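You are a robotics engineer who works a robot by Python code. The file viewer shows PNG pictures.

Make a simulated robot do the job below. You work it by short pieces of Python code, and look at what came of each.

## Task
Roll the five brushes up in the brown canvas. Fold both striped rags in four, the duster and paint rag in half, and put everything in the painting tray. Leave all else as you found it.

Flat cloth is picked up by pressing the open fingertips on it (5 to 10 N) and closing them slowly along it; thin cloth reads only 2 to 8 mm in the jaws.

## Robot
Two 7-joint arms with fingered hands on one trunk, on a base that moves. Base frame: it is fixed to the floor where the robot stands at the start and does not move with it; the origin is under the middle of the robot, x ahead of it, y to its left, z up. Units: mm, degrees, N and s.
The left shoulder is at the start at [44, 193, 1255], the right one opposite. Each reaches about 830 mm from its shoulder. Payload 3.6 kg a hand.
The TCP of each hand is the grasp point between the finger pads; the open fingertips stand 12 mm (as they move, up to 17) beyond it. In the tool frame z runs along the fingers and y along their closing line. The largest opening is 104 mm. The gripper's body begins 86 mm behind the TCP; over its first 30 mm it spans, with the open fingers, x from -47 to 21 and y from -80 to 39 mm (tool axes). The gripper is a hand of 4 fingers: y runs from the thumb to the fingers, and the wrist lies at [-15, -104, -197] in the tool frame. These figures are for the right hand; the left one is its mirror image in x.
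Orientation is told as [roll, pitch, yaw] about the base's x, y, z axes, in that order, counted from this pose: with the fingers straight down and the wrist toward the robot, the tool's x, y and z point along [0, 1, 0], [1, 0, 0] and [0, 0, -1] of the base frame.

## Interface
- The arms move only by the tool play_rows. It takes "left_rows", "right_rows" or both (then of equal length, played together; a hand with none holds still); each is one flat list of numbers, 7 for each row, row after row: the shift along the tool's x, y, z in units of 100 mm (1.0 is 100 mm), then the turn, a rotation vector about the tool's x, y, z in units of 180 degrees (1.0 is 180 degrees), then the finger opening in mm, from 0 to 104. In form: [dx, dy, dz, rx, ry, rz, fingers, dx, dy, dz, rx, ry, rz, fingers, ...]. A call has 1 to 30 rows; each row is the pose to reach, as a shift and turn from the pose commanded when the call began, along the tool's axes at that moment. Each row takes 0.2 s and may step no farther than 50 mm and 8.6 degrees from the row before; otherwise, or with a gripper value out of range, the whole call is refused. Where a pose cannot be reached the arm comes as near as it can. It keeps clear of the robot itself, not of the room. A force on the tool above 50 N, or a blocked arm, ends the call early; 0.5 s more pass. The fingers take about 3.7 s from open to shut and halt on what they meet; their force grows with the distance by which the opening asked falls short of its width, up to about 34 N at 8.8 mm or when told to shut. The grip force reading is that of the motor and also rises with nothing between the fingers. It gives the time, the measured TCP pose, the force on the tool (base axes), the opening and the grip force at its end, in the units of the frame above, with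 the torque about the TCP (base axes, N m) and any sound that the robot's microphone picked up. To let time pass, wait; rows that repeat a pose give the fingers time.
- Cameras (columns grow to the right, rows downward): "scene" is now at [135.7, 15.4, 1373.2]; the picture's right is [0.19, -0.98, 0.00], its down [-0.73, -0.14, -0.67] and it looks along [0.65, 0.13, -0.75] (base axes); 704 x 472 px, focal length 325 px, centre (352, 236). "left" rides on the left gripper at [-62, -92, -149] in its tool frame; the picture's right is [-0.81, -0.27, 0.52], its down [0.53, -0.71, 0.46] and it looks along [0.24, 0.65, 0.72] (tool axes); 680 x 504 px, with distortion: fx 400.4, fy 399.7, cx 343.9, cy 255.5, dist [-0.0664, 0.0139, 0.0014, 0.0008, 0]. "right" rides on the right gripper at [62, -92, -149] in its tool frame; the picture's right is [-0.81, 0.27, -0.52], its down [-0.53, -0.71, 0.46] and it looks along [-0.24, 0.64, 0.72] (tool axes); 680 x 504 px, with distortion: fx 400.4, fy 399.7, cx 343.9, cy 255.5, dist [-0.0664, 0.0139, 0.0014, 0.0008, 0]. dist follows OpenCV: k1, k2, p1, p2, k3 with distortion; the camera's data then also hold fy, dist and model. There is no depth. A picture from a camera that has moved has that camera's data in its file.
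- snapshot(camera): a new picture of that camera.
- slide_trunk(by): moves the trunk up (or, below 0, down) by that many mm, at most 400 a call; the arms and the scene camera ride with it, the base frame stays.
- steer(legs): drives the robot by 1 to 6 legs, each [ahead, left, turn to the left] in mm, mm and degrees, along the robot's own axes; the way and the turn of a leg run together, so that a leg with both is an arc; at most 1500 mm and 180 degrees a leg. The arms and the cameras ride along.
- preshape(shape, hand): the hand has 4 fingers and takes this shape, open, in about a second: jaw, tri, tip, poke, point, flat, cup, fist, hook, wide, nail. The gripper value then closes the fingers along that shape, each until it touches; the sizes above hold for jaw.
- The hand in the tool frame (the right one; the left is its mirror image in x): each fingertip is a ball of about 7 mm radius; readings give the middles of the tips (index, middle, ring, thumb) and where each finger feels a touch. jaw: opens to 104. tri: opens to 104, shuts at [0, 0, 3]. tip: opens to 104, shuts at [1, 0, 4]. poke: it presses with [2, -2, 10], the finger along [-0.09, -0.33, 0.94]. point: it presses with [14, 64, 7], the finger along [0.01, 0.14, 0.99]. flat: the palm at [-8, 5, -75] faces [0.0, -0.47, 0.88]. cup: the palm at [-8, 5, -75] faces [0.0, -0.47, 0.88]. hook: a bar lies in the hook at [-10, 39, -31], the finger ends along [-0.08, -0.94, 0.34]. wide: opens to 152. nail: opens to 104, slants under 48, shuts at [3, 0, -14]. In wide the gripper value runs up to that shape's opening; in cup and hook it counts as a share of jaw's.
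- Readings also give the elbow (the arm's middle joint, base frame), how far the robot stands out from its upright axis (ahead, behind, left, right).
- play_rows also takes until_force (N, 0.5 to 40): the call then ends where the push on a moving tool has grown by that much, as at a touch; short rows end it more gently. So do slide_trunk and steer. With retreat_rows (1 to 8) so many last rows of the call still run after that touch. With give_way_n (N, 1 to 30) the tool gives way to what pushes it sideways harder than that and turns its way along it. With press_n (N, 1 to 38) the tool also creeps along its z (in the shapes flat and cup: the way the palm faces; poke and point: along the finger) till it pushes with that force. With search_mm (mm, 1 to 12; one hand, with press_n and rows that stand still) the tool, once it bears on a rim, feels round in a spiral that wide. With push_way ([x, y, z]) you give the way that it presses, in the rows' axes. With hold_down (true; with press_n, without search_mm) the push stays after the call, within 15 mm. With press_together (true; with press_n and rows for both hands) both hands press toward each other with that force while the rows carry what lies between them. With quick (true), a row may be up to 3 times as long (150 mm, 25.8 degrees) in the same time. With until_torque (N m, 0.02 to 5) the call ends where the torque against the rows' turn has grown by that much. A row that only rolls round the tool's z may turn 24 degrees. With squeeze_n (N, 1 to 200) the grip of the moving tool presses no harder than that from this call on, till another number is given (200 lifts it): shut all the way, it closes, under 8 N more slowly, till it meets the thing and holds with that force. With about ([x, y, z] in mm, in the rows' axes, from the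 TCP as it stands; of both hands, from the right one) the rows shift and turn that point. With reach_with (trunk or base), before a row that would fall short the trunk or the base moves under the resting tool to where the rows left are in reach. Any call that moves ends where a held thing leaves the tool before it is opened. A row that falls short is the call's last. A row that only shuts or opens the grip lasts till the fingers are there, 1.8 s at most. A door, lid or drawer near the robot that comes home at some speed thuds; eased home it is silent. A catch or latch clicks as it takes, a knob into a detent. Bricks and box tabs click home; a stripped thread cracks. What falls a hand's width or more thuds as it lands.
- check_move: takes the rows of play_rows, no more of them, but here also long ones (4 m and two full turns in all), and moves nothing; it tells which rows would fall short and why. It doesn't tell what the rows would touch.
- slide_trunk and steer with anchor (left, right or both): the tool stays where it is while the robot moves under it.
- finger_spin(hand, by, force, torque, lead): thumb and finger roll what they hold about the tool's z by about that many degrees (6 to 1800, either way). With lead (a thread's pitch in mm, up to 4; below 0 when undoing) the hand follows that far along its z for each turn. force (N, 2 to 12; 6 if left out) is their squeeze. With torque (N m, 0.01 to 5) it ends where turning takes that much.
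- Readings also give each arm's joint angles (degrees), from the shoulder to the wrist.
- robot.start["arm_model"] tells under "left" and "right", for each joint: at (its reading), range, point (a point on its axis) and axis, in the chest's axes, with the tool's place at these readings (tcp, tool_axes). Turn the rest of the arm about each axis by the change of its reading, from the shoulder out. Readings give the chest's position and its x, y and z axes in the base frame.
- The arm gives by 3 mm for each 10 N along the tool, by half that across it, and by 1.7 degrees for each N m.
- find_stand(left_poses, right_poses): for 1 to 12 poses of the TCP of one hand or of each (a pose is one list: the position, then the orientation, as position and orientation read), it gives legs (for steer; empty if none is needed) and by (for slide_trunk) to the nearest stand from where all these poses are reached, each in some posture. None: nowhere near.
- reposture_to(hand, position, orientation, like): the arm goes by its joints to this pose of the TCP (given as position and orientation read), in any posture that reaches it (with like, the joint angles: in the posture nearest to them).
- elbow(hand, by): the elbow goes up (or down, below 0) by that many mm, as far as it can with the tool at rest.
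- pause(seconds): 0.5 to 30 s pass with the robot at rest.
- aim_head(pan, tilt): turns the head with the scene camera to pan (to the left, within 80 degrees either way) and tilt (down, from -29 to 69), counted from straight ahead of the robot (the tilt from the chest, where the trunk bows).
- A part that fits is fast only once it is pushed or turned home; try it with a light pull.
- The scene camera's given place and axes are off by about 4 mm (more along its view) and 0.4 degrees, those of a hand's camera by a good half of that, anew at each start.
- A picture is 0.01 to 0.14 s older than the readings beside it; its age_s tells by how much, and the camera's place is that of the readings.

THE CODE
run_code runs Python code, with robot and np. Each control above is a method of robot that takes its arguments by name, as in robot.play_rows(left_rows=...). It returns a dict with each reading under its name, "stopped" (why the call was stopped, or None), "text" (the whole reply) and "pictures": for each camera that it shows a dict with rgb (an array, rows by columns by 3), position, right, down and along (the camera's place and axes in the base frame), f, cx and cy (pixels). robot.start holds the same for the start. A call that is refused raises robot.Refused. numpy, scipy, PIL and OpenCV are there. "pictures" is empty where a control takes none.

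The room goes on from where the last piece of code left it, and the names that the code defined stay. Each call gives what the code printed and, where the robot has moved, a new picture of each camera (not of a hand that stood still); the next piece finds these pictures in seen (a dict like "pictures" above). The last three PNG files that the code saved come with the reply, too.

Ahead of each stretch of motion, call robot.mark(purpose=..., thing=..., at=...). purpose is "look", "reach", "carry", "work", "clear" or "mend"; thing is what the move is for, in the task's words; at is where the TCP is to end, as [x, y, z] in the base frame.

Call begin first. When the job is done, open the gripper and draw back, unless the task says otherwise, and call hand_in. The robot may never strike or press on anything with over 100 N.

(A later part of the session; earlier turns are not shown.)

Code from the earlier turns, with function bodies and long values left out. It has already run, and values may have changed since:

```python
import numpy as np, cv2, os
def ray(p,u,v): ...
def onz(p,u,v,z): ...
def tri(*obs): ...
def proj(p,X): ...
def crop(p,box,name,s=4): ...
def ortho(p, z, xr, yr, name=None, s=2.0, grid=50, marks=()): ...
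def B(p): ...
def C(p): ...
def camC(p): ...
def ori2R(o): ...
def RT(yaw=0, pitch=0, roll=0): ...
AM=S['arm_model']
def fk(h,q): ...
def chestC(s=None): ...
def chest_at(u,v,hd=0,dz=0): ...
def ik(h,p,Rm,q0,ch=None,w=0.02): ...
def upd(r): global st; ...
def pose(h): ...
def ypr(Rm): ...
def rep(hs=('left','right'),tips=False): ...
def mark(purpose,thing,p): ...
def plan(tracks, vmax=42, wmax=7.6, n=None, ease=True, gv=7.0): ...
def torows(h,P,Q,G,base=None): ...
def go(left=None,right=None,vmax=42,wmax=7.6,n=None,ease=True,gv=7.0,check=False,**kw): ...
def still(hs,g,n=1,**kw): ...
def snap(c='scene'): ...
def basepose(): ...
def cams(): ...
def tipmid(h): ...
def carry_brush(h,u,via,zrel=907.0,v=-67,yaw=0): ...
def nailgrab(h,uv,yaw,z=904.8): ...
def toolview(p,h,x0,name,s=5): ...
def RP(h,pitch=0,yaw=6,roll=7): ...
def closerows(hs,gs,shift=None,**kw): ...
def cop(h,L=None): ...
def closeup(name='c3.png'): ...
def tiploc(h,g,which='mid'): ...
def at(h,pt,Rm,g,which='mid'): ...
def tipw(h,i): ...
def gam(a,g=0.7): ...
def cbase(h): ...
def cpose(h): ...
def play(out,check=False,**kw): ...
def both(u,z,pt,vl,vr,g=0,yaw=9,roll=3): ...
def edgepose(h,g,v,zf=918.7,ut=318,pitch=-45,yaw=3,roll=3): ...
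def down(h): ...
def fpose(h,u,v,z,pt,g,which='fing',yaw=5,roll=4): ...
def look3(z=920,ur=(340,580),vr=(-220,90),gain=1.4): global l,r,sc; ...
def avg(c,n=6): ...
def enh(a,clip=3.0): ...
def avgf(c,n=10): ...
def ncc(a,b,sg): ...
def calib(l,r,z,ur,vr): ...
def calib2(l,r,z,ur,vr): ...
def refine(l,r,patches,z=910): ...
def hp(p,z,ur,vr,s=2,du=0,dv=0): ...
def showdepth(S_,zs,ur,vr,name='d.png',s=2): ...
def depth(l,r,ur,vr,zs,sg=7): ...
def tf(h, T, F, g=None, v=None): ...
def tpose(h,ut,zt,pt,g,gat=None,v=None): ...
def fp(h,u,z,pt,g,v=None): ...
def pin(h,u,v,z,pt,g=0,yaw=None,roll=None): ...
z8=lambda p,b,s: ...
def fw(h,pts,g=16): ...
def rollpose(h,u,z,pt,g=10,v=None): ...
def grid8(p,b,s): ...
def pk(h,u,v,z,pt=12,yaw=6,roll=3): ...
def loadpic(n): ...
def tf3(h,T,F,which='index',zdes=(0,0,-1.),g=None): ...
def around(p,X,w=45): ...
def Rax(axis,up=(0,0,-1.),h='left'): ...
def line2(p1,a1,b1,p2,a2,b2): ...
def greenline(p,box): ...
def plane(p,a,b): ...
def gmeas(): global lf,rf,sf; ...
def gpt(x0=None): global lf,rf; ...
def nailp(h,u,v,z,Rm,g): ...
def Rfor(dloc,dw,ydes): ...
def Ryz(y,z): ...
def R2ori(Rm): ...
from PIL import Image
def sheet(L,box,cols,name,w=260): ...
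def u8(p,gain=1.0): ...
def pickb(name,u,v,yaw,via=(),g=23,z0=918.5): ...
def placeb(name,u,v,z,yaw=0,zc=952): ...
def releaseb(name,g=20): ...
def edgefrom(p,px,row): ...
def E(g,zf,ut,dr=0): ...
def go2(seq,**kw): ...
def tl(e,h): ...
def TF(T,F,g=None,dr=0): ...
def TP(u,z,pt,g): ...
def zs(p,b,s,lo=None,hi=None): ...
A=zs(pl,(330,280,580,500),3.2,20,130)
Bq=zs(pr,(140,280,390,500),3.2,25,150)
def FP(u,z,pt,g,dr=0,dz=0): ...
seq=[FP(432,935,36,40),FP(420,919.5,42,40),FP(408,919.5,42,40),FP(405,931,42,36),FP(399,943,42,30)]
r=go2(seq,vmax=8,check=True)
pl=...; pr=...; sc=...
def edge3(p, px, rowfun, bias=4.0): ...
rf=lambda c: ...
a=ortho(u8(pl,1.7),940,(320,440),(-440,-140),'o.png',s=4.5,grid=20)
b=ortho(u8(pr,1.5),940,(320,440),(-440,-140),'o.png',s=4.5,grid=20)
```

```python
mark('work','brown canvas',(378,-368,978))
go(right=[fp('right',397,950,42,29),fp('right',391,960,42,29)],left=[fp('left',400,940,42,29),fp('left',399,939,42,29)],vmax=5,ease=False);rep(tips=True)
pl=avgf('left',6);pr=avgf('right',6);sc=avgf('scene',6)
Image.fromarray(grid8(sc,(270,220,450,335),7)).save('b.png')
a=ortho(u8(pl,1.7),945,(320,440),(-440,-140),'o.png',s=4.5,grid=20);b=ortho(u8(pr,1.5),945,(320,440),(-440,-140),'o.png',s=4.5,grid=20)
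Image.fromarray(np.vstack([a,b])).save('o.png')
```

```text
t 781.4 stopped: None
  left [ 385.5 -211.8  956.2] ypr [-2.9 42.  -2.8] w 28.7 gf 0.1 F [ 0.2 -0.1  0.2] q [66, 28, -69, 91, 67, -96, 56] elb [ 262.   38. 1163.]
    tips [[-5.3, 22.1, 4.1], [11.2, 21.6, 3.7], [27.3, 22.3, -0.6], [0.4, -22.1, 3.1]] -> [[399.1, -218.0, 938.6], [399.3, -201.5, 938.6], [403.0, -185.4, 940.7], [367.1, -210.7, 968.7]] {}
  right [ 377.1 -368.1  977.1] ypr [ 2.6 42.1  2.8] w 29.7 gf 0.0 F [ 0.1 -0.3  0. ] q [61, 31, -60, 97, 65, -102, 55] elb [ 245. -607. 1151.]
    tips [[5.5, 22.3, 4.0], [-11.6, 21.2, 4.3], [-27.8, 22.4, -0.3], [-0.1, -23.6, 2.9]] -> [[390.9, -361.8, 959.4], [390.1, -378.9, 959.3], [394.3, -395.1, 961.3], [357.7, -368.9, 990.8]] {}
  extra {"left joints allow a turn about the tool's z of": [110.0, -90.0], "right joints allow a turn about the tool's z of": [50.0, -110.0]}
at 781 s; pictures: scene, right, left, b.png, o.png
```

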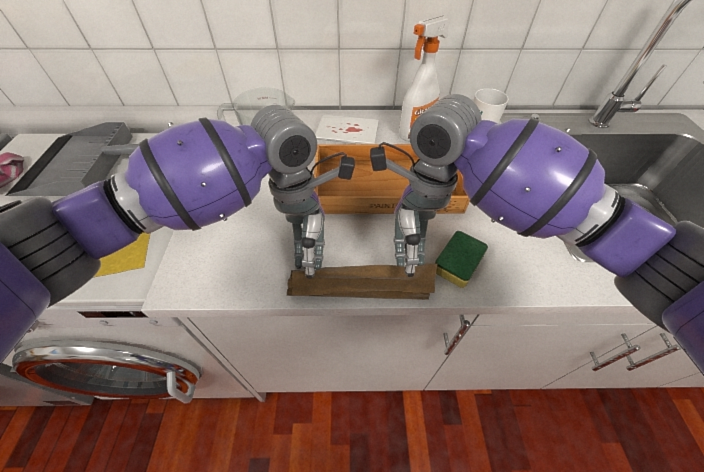

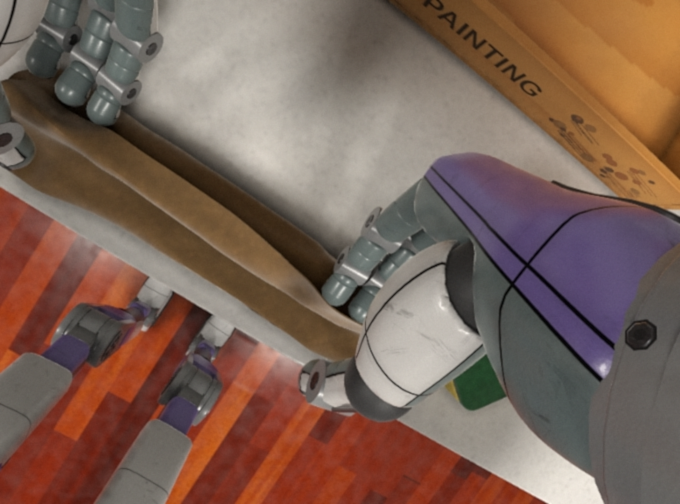

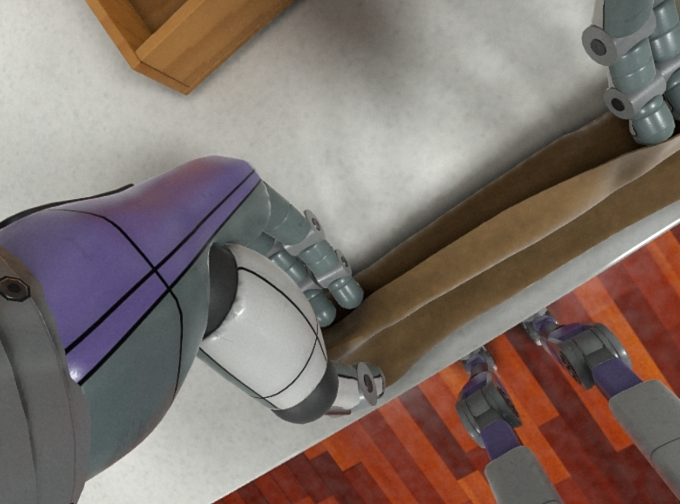

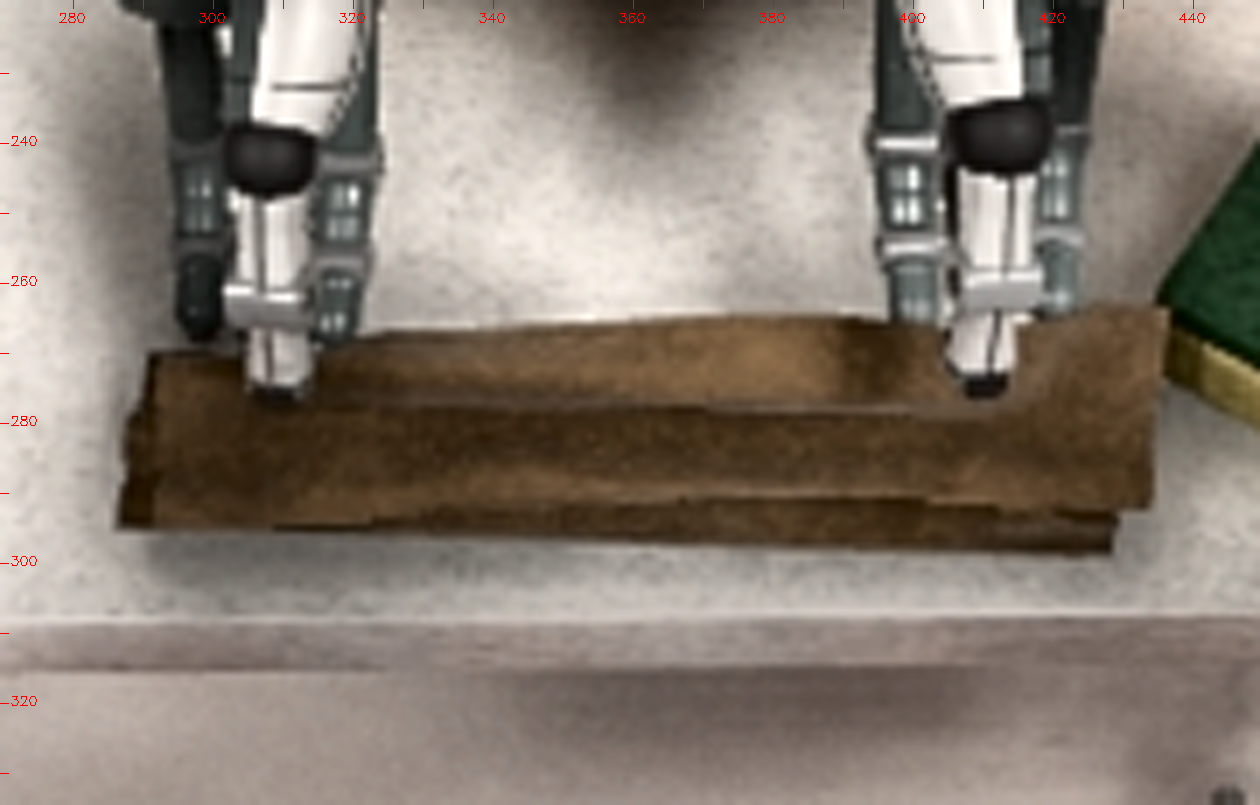

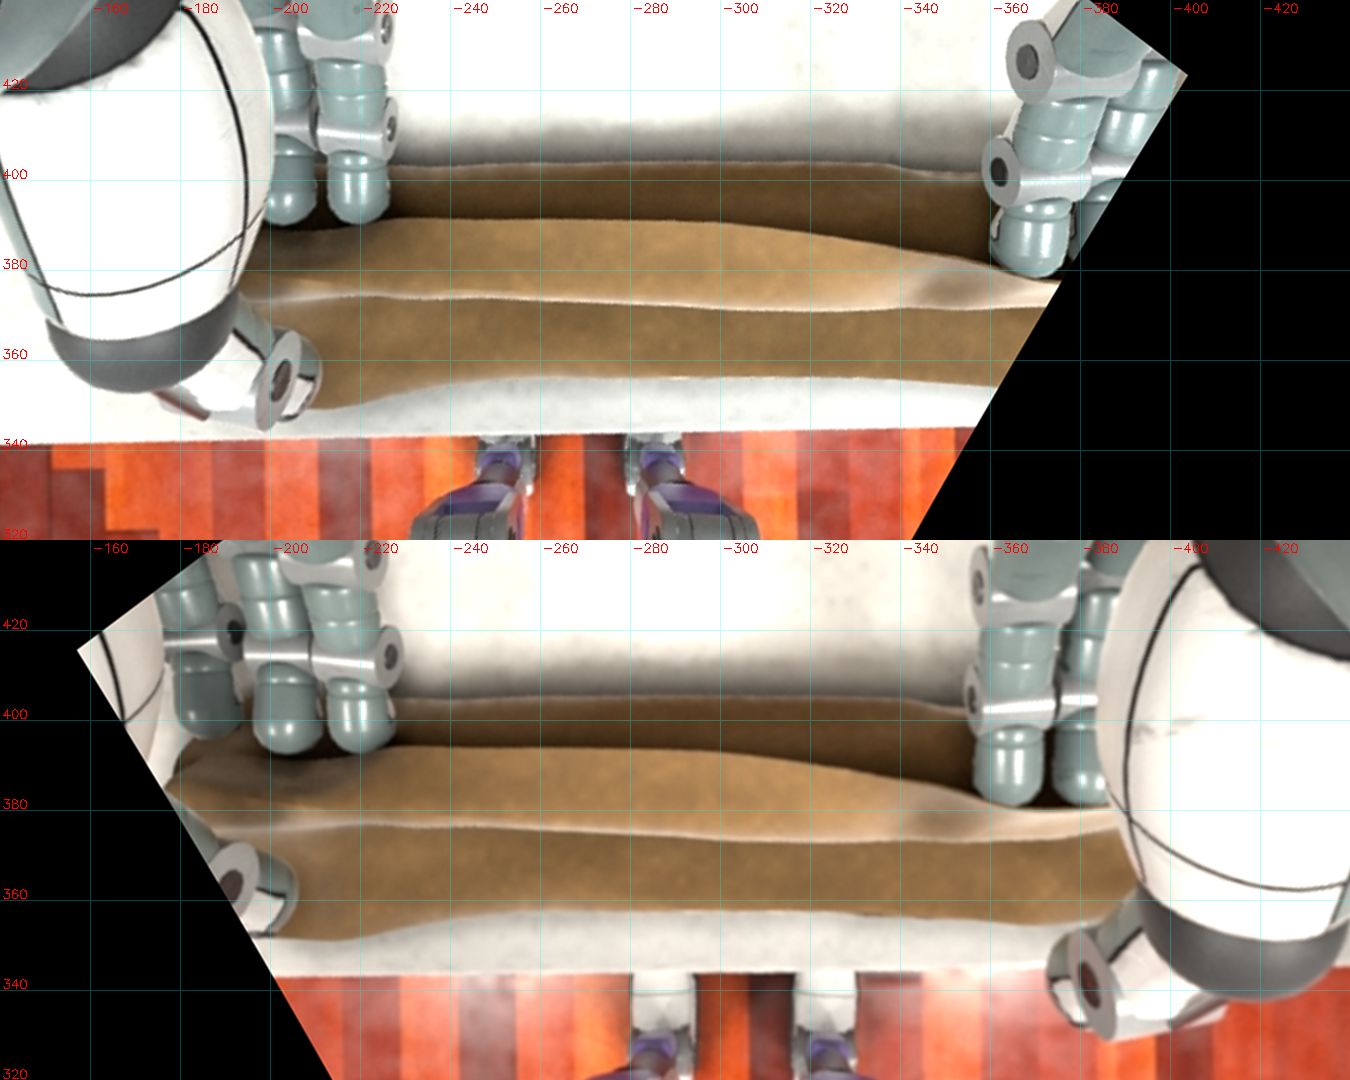

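```python
mark('work','brown canvas',(374,-290,978))
go(left=[fp('left',395,940.5,42,29,-216),fp('left',394,949,42,29,-217),fp('left',389,959,42,29,-215)],right=[fp('right',386,960,42,29),fp('right',383,961,42,29),fp('right',380,962,42,29)],vmax=5,ease=False);rep(tips=True)
pl=avgf('left',6);pr=avgf('right',6);sc=avgf('scene',6)
Image.fromarray(grid8(sc,(270,220,450,335),7)).save('b.png')
a=ortho(u8(pl,1.7),950,(320,440),(-440,-140),'o.png',s=4.5,grid=20);b=ortho(u8(pr,1.5),950,(320,440),(-440,-140),'o.png',s=4.5,grid=20)
Image.fromarray(np.vstack([a,b])).save('o.png')
```

```text
t 783.1 stopped: None
  left [ 375.6 -215.   976.2] ypr [-2.8 42.  -2.9] w 28.7 gf 0.1 F [0.4 0.1 0.2] q [66, 29, -68, 95, 68, -98, 59] elb [ 262.   42. 1168.]
    tips [[-5.3, 22.1, 4.1], [11.2, 21.6, 3.7], [27.3, 22.3, -0.6], [0.4, -22.1, 3.1]] -> [[389.2, -221.1, 958.6], [389.3, -204.6, 958.6], [393.0, -188.5, 960.7], [357.1, -213.8, 988.7]] {}
  right [ 367.  -368.3  980.1] ypr [ 2.6 41.7  2.8] w 29.7 gf 0.1 F [ 0.1 -0.   0.3] q [60, 32, -59, 100, 65, -103, 56] elb [ 241. -613. 1150.]
    tips [[5.5, 22.3, 4.0], [-11.6, 21.2, 4.3], [-27.8, 22.4, -0.3], [-0.1, -23.6, 2.9]] -> [[380.9, -362.0, 962.5], [380.1, -379.1, 962.4], [384.3, -395.3, 964.4], [347.5, -369.2, 993.6]] {}
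  extra {"left joints allow a turn about the tool's z of": [120.0, -100.0], "right joints allow a turn about the tool's z of": [40.0, -120.0]}
at 783 s; pictures: scene, right, left, b.png, o.png
```

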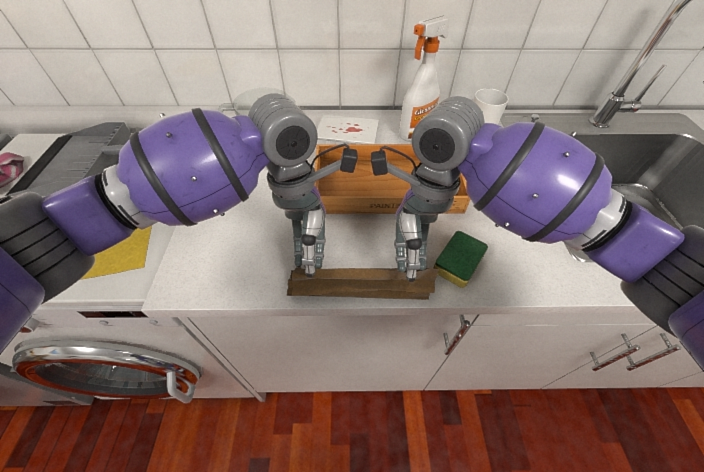

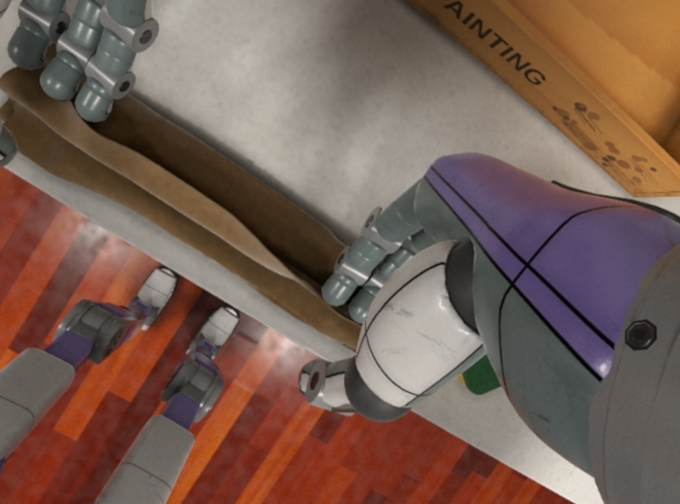

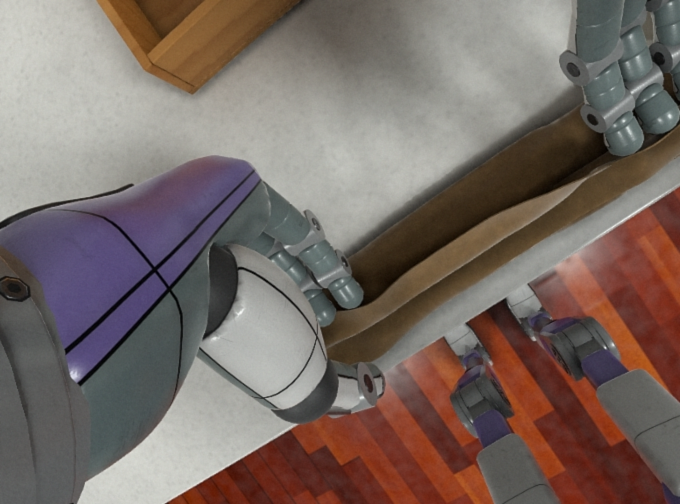

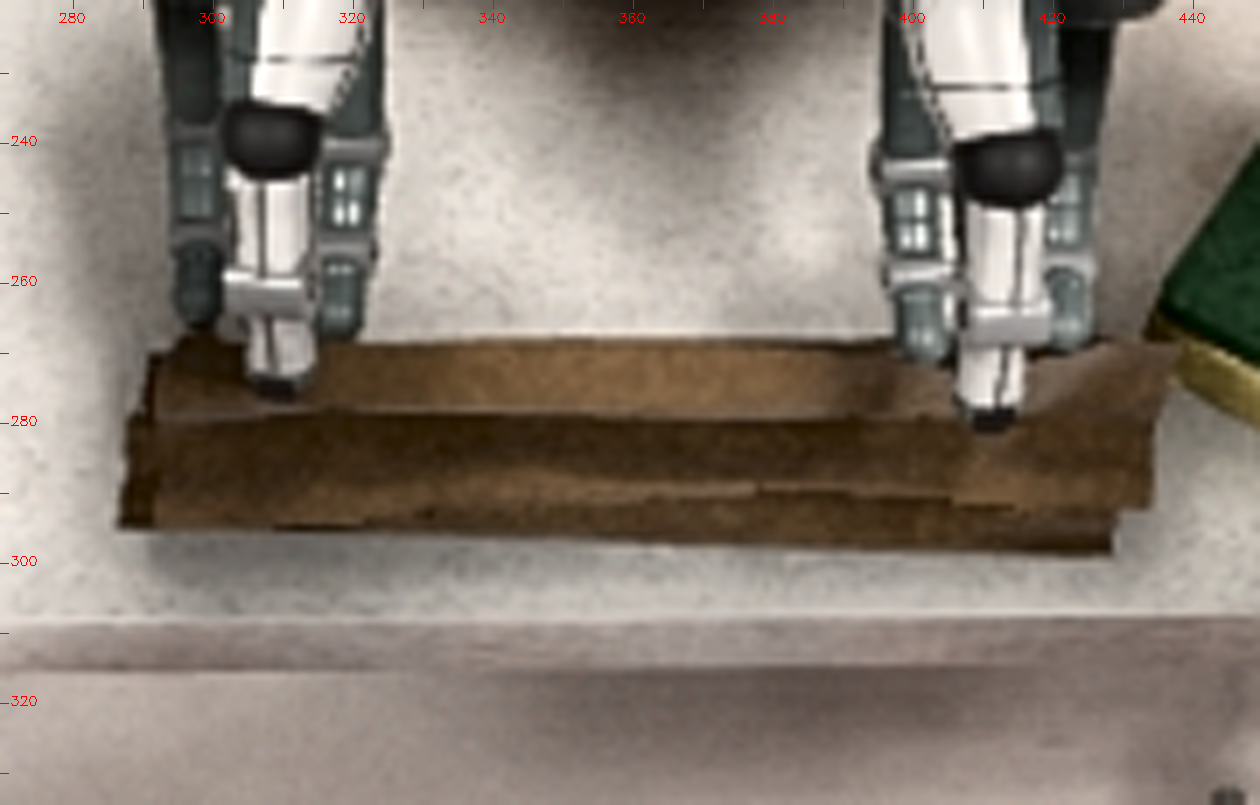

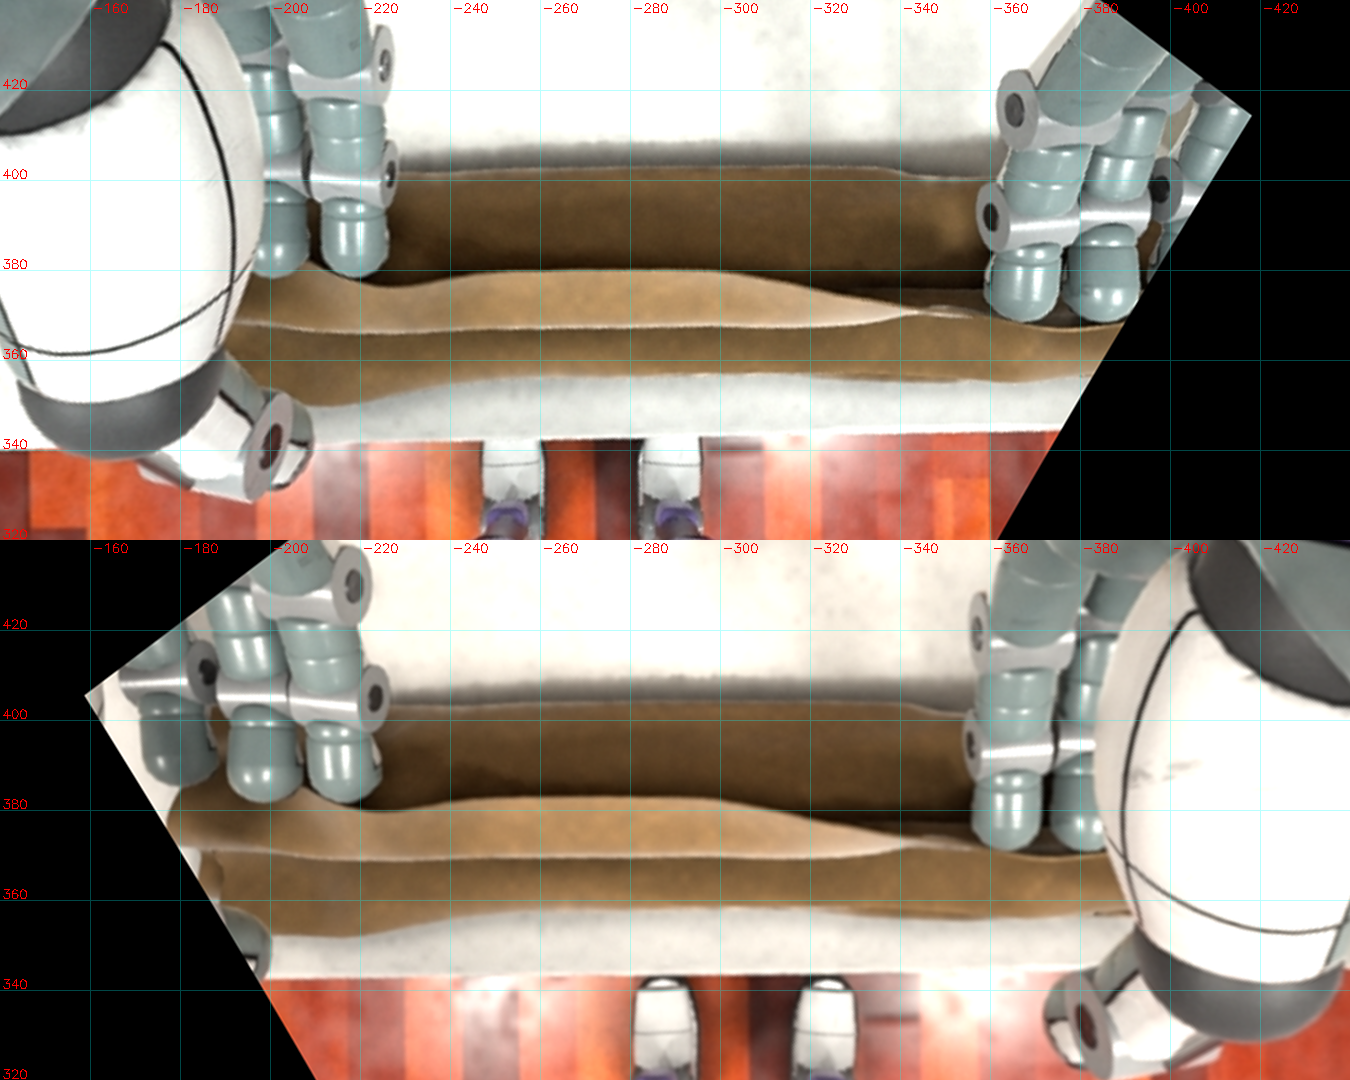

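```python
VL,VR=-213,-368
Lw=[fp('left',374,960,34,30),fp('left',355,958,14,30),fp('left',339,950,-10,30),fp('left',330,940,-28,30)]
Rw=[fp('right',371,961,34,30),fp('right',354,959,14,30),fp('right',338,951,-10,30),fp('right',329,940,-28,30)]
r=go(left=Lw,right=Rw,vmax=9,wmax=6,check=True)
if 'every row' in r['text']:
    mark('work','brown canvas',(309,-290,933))
    go(left=Lw,right=Rw,vmax=9,wmax=6);rep(tips=True)
    pl=avgf('left',6);pr=avgf('right',6);sc=avgf('scene',8)
    Image.fromarray(grid8(sc,(270,220,450,335),7)).save('b.png')
    Image.fromarray(np.hstack([z8(pl,(260,20,680,404),1.9),z8(pr,(0,20,420,404),1.9)])).save('a.png')
```

```text
14 rows; every row is in reach
left fingertips at the last pose, as now bent (base frame): [[381.0, -109.0, 940.0], [376.0, -93.0, 940.0], [370.0, -77.0, 944.0], [341.0, -114.0, 920.0]]
right fingertips at the last pose, as now bent (base frame): [[423.0, -244.0, 940.0], [429.0, -260.0, 940.0], [433.0, -277.0, 943.0], [387.0, -263.0, 920.0]]
t 786.4 stopped: None
  left [ 308.5 -212.9  933.5] ypr [ -2.  -28.    0.2] w 28.7 gf 0.1 F [ 0.8 -0.8  0.5] q [44, 40, -102, 133, -37, -96, 95] elb [ 159.   93. 1096.]
    tips [[-5.3, 22.1, 4.1], [11.2, 21.6, 3.7], [28.3, 23.0, 0.4], [0.4, -22.1, 3.1]] -> [[329.7, -218.9, 940.2], [329.7, -202.4, 940.4], [329.9, -185.3, 944.0], [290.5, -211.8, 920.4]] {}
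  right [ 307.7 -367.6  932.8] ypr [  2.2 -27.9   0.1] w 29.7 gf 0.0 F [ 0.3 -0.2  0.1] q [30, 47, -88, 135, -41, -85, 89] elb [ 101. -677. 1092.]
    tips [[5.5, 22.3, 4.0], [-11.6, 21.2, 4.3], [-27.8, 22.4, -0.3], [-0.1, -23.6, 2.9]] -> [[329.1, -361.2, 939.7], [328.9, -378.3, 938.9], [328.4, -394.6, 943.5], [288.2, -368.4, 919.2]] {}
  extra {"left joints allow a turn about the tool's z of": [120.0, -60.0], "right joints allow a turn about the tool's z of": [70.0, -310.0]}
at 786 s; pictures: scene, right, left, b.png, a.png
```

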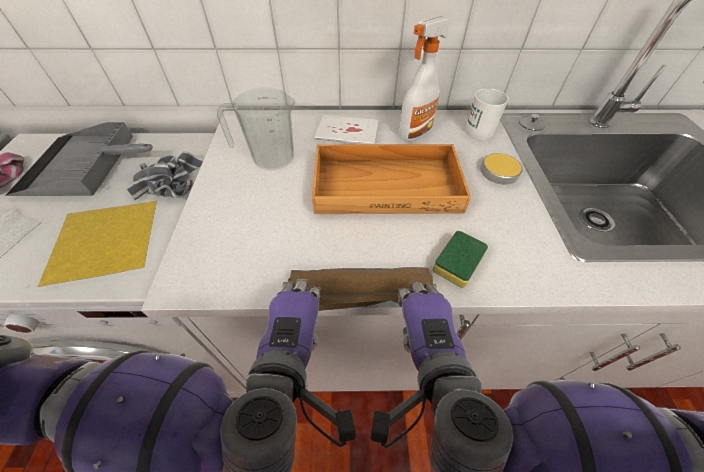

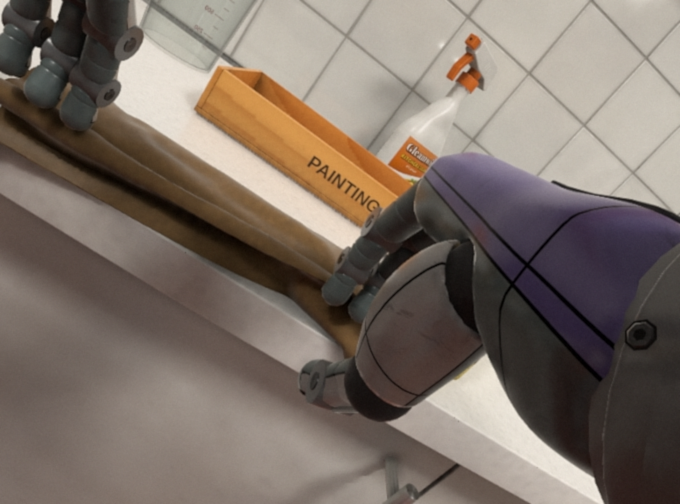

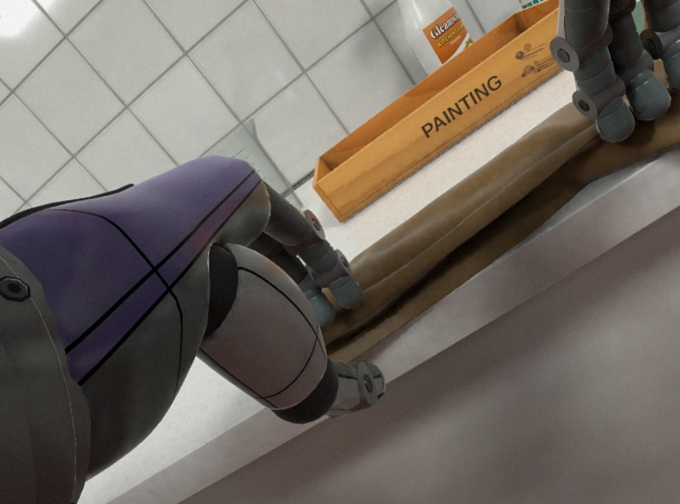

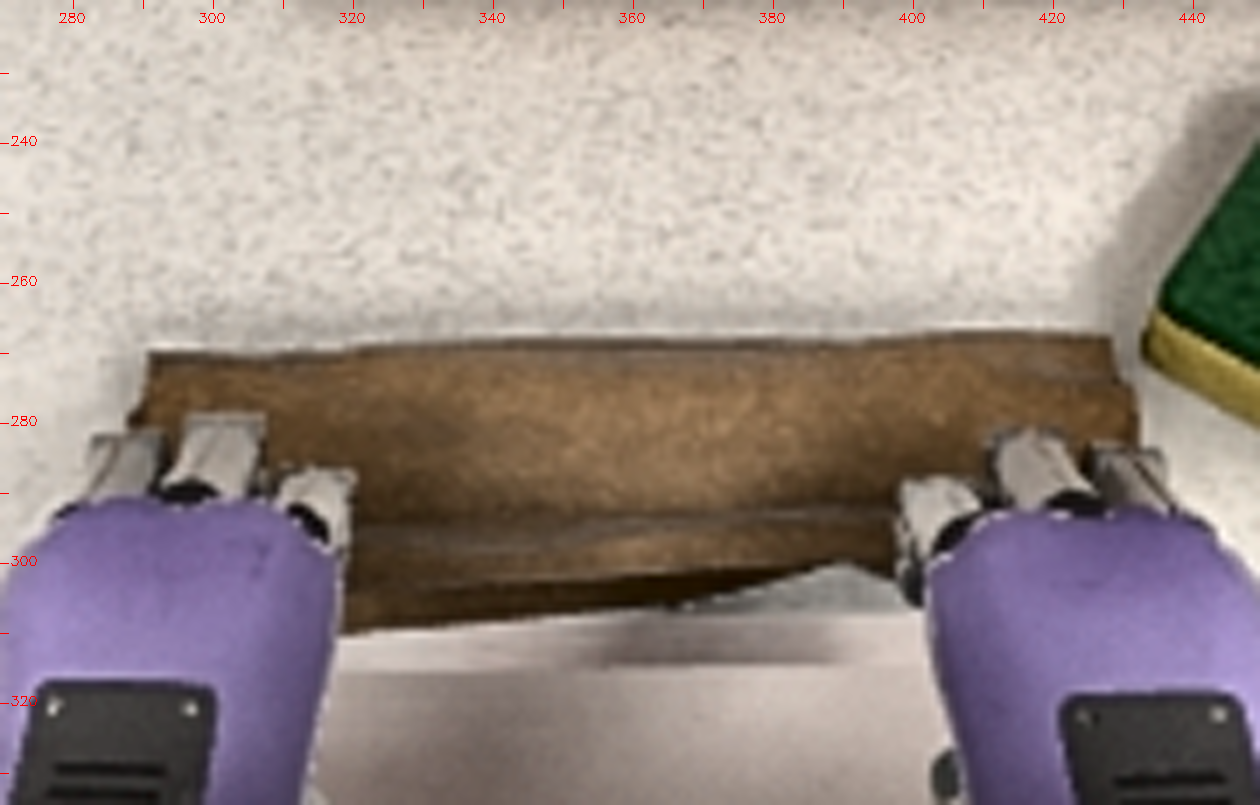

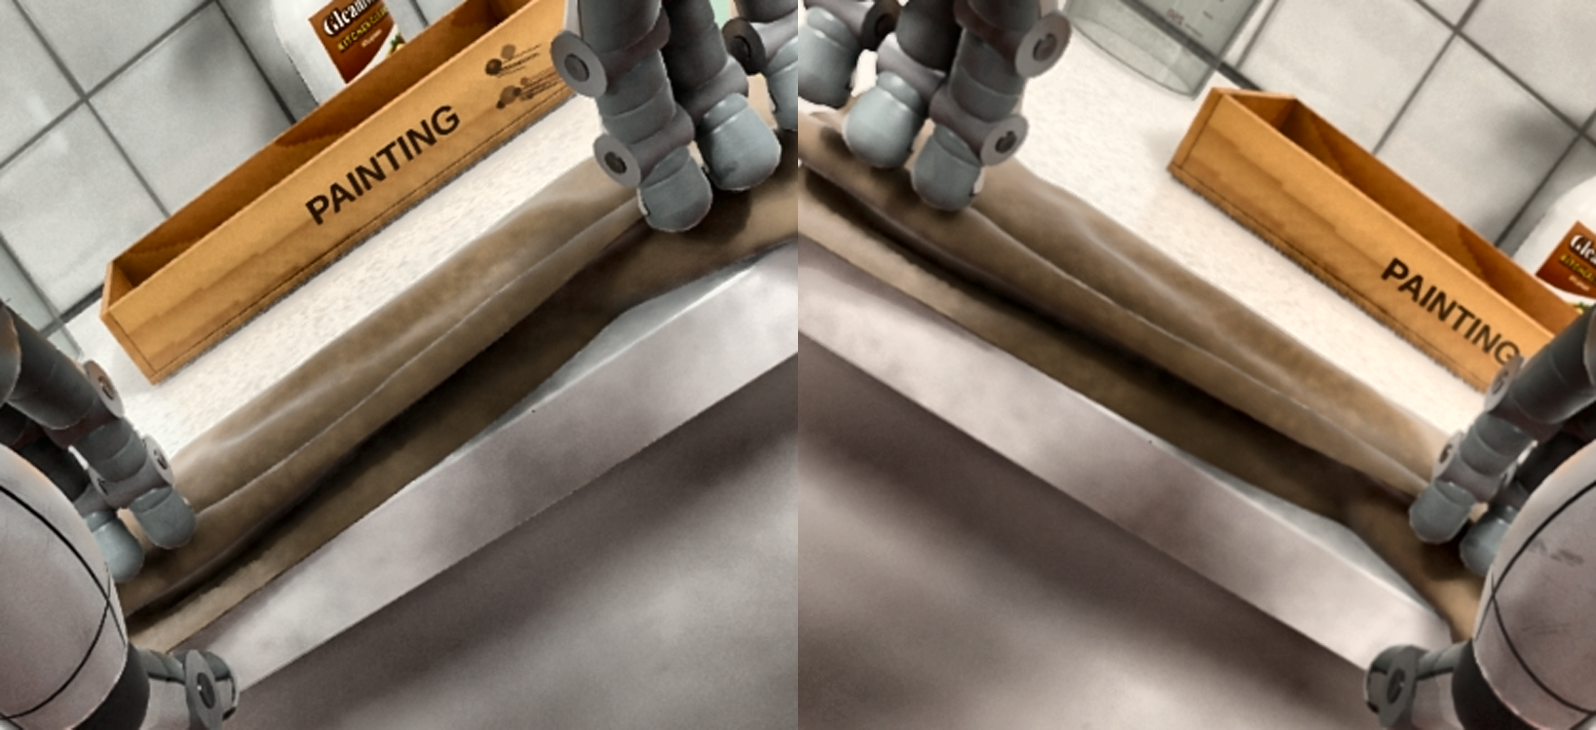

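```python
def thp(h,T,Rm,g,gat=None): return (np.array(T,float)-Rm@tiploc(h,g if gat is None else gat,'thumb'),Rm,g)
def RS(h,pt,yaw=90,roll=0): return RT(-yaw if h=='left' else yaw,pt,roll)
Lw=[((310,-195,962),RT(-8,-30,0),30),((345,-140,972),RT(-50,-40,0),30),thp('left',(376,-122,932),RS('left',-45),30)]
Rw=[((308,-372,962),RT(4,-28,0),30),((325,-385,985),RT(15,-30,0),30),((345,-395,1000),RT(35,-35,0),30)]
r=go(left=Lw,right=Rw,vmax=24,check=True)
if 'every row' in r['text']:
    mark('reach','rolled canvas',Lw[-1][0])
    go(left=Lw,right=Rw,vmax=24);rep(tips=True)
    pl=avgf('left',10);sc=avgf('scene',8)
    Image.fromarray(grid8(sc,(250,220,450,335),6)).save('b.png')
    Image.fromarray(grid8(pl,(300,230,560,430),5)).save('a.png')
```

```text
14 rows; left hand would fall short: row 10, 11, 12, 13, 14 (row 10: joint 3, 7 at its end (1 is at the shoulder); short by 7.0 mm and 8.0 degrees; another posture of the arm reaches the last pose; with reach_with the robot looks for a place from which the rows are in reach)
left fingertips at the last pose, as now bent (base frame): [[400.0, -35.0, 963.0], [416.0, -30.0, 963.0], [432.0, -22.0, 966.0], [396.0, -2.0, 932.0]]
right fingertips at the last pose, as now bent (base frame): [[456.0, -252.0, 101
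at 786 s; pictures: scene
```

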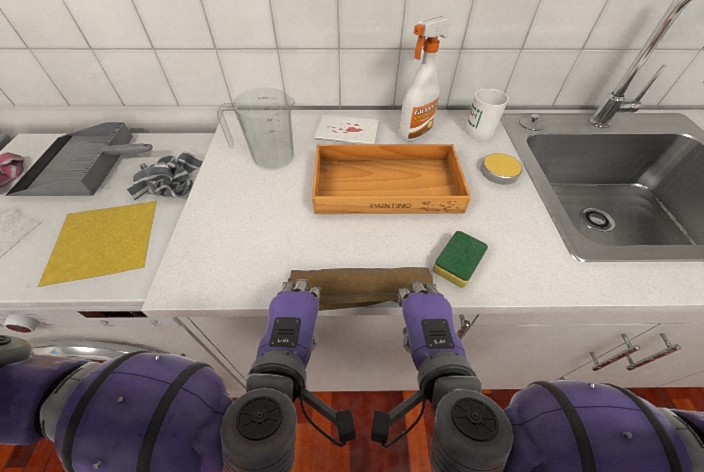

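```python
print(AM['left']['range'],AM['right']['range'])
ch=chestC();print(ch[0])
def bestik(h,p,Rm,ch=None,n=14,seed=0,q0s=()):
    rg=np.array(AM[h]['range']);rs=np.random.RandomState(seed);out=[]
    for q0 in list(q0s)+[rg[:,0]+(rg[:,1]-rg[:,0])*(0.2+0.6*rs.rand(7)) for _ in range(n)]:
        q,e,el=ik(h,np.array(p,float),Rm,np.array(q0,float),ch,w=0.004)
        if e<1.5: out.append((float(np.minimum(q-rg[:,0],rg[:,1]-q).min()),q.astype(int).tolist(),el.tolist()))
    return sorted(out,reverse=True)
for yaw in (90,70,50):
    for pt in (-45,-30):
        p,Rm,g=thp('left',(376,-178,921),RS('left',pt,yaw),20)
        print('L',yaw,pt,bestik('left',p,Rm,n=8)[:2])
```

```text
[[-66.0, 170.0], [-23.0, 147.0], [-147.0, 147.0], [2.0, 144.0], [-164.0, 164.0], [-115.0, 115.0], [-172.0, 172.0]] [[-66.0, 170.0], [-23.0, 147.0], [-147.0, 147.0], [2.0, 144.0], [-164.0, 164.0], [-115.0, 115.0], [-172.0, 172.0]]
[  -7.29692455 -276.78404017 1312.3       ]
L 90 -45 [(58.0, [52, 50, -80, 79, -15, 57, 60], [172.0, 136.0, 1154.0]), (57.0, [50, 50, -75, 79, -19, 58, 62], [167.0, 135.0, 1147.0])]
L 90 -30 [(54.0, [61, 53, -86, 90, -31, 44, 77], [183.0, 147.0, 1184.0]), (54.0, [61, 53, -87, 90, -31, 44, 77], [183.0, 147.0, 1185.0])]
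L 70 -45 [(49.0, [38, 57, -70, 95, -5, 34, 51], [118.0, 163.0, 1148.0]), (49.0, [36, 57, -67, 95, -8, 34, 53], [115.0, 162.0, 1145.0])]
L 70 -30 [(40.0, [58, 60, -90, 104, -21, 18, 73], [153.0, 171.0, 1194.0]), (40.0, [57, 60, -88, 104, -23, 18, 75], [152.0, 171.0, 1192.0])]
L 50 -45 [(36.0, [29, 60, -68, 108, 53, 18, -7], [89.0, 172.0, 1146.0]), (36.0, [20, 58, -57, 108, 35, 14, 8], [69.0, 166.0, 1129.0])]
L 50 -30 [(29.0, [41, 61, -75, 115, -16, -7, 69], [114.0, 176.0, 1168.0]), (29.0, [36, 61, -68, 115, 5, -7, 46], [105.0, 174.0, 1158.0])]
at 786 s; pictures: none, as the robot has not moved
```

```python
ok=False
for pt in (-24,-18,-12):
    Lw=[((314,-195,962),RT(-6,-26,0),30),((360,-150,978),RT(-45,pt,0),30),((376,-138,972),RT(-80,pt-4,0),30),thp('left',(376,-122,932),RS('left',-45),30)]
    Rw=[((310,-372,962),RT(4,-26,0),30),((330,-385,988),RT(20,-22,0),30),((345,-392,1000),RT(35,-20,0),30),((350,-395,1005),RT(45,-20,0),30)]
    r=go(left=Lw,right=Rw,vmax=24,check=True)
    if 'every row' in r['text']: ok=True;break
if ok:
    mark('reach','rolled canvas',Lw[-1][0])
    go(left=Lw,right=Rw,vmax=24);rep(tips=True)
    pl=avgf('left',10);sc=avgf('scene',8)
    Image.fromarray(grid8(sc,(250,220,450,335),6)).save('b.png')
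    Image.fromarray(grid8(pl,(300,230,560,430),5)).save('a.png')
```

```text
16 rows; right hand would fall short: row 6, 7 (row 6: joint 4 at its end (1 is at the shoulder); short by 7.0 mm and 3.0 degrees; another posture of the arm reaches the last pose; with reach_with the robot looks for a place from which the rows are in reach)
left fingertips at the last pose, as now bent (base frame): [[400.0, -35.0, 963.0], [416.0, -30.0, 963.0], [432.0, -22.0, 966.0], [396.0, -2.0, 932.0]]
right fingertips at the last pose, as now bent (base frame): [[458.0, -248.0, 1009.0], [473.0, -25
17 rows; right hand would fall short: row 6, 7 (row 6: joint 4 at its end (1 is at the shoulder); short by 7.0 mm and 3.0 degrees; another posture of the arm reaches the last pose; with reach_with the robot looks for a place from which the rows are in reach)
left fingertips at the last pose, as now bent (base frame): [[400.0, -35.0, 963.0], [416.0, -30.0, 963.0], [432.0, -22.0, 966.0], [396.0, -2.0, 932.0]]
right fingertips at the last pose, as now bent (base frame): [[458.0, -248.0, 1009.0], [473.0, -25
18 rows; right hand would fall short: row 6, 7 (row 6: joint 4 at its end (1 is at the shoulder); short by 6.0 mm and 3.0 degrees; another posture of the arm reaches the last pose; with reach_with the robot looks for a place from which the rows are in reach)
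left fingertips at the last pose, as now bent (base frame): [[400.0, -35.0, 963.0], [416.0, -30.0, 963.0], [432.0, -22.0, 966.0], [396.0, -2.0, 932.0]]
right fingertips at the last pose, as now bent (base frame): [[458.0, -248.0, 1009.0], [473.0, -25
at 786 s; pictures: scene
```

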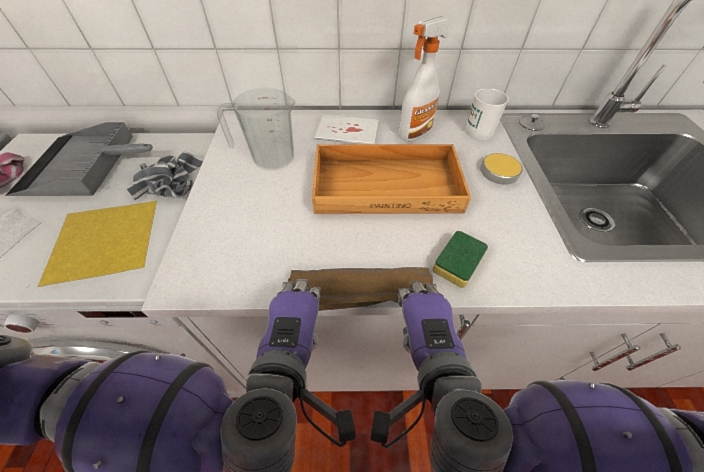

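```python
Lw=[((314,-195,962),RT(-6,-26,0),30),((360,-150,978),RT(-45,-22,0),30),((376,-138,972),RT(-80,-26,0),30),thp('left',(376,-122,932),RS('left',-45),30)]
Rw=[((318,-378,960),RT(6,-25,0),30),((365,-420,982),RT(45,-20,0),30),((378,-440,990),RT(80,-25,0),30),thp('right',(376,-462,968),RS('right',-42),30)]
r=go(left=Lw,right=Rw,vmax=24,check=True)
if 'every row' in r['text']:
    mark('reach','rolled canvas',Lw[-1][0])
    go(left=Lw,right=Rw,vmax=24);rep(tips=True)
    pl=avgf('left',10);pr=avgf('right',10);sc=avgf('scene',8)
    Image.fromarray(grid8(sc,(250,220,450,335),6)).save('b.png')
    Image.fromarray(np.hstack([grid8(pl,(300,230,560,450),3),grid8(pr,(120,280,380,500),3)])).save('a.png')
```

```text
16 rows; every row is in reach
left fingertips at the last pose, as now bent (base frame): [[400.0, -35.0, 963.0], [416.0, -30.0, 963.0], [432.0, -22.0, 966.0], [396.0, -2.0, 932.0]]
right fingertips at the last pose, as now bent (base frame): [[482.0, -296.0, 997.0], [499.0, -290.0, 997.0], [516.0, -288.0, 1000.0], [499.0, -326.0, 968.0]]
t 790.2 stopped: None
  left [ 376.3 -136.5  950.4] ypr [-90.1 -44.9   0.2] w 28.7 gf 0.0 F [ 1.  -0.3  0.4] q [72, 54, -109, 77, 5, 63, 47] elb [ 192.  154. 1212.]
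    tips [[-5.3, 22.1, 4.1], [11.2, 21.6, 3.7], [28.3, 23.0, 0.4], [0.4, -22.1, 3.1]] -> [[371.0, -155.0, 963.1], [387.5, -154.4, 963.1], [404.6, -153.0, 966.4], [376.8, -123.0, 932.6]] {}
  right [ 375.3 -446.8  986.4] ypr [ 90.  -42.2  -0.1] w 29.7 gf 0.1 F [-0.  -0.1  0.1] q [88, 58, -125, 83, 10, 64, 46] elb [ 190. -723. 1261.]
    tips [[5.5, 22.3, 4.0], [-11.6, 21.2, 4.3], [-27.8, 22.4, -0.3], [-0.1, -23.6, 2.9]] -> [[369.8, -427.6, 998.4], [386.9, -428.2, 997.5], [403.1, -430.4, 1001.7], [375.4, -462.3, 968.4]] {}
  extra {"left joints allow a turn about the tool's z of": [360.0, -70.0], "right joints allow a turn about the tool's z of": [70.0, -360.0]}
at 790 s; pictures: scene, right, left, b.png, a.png
```

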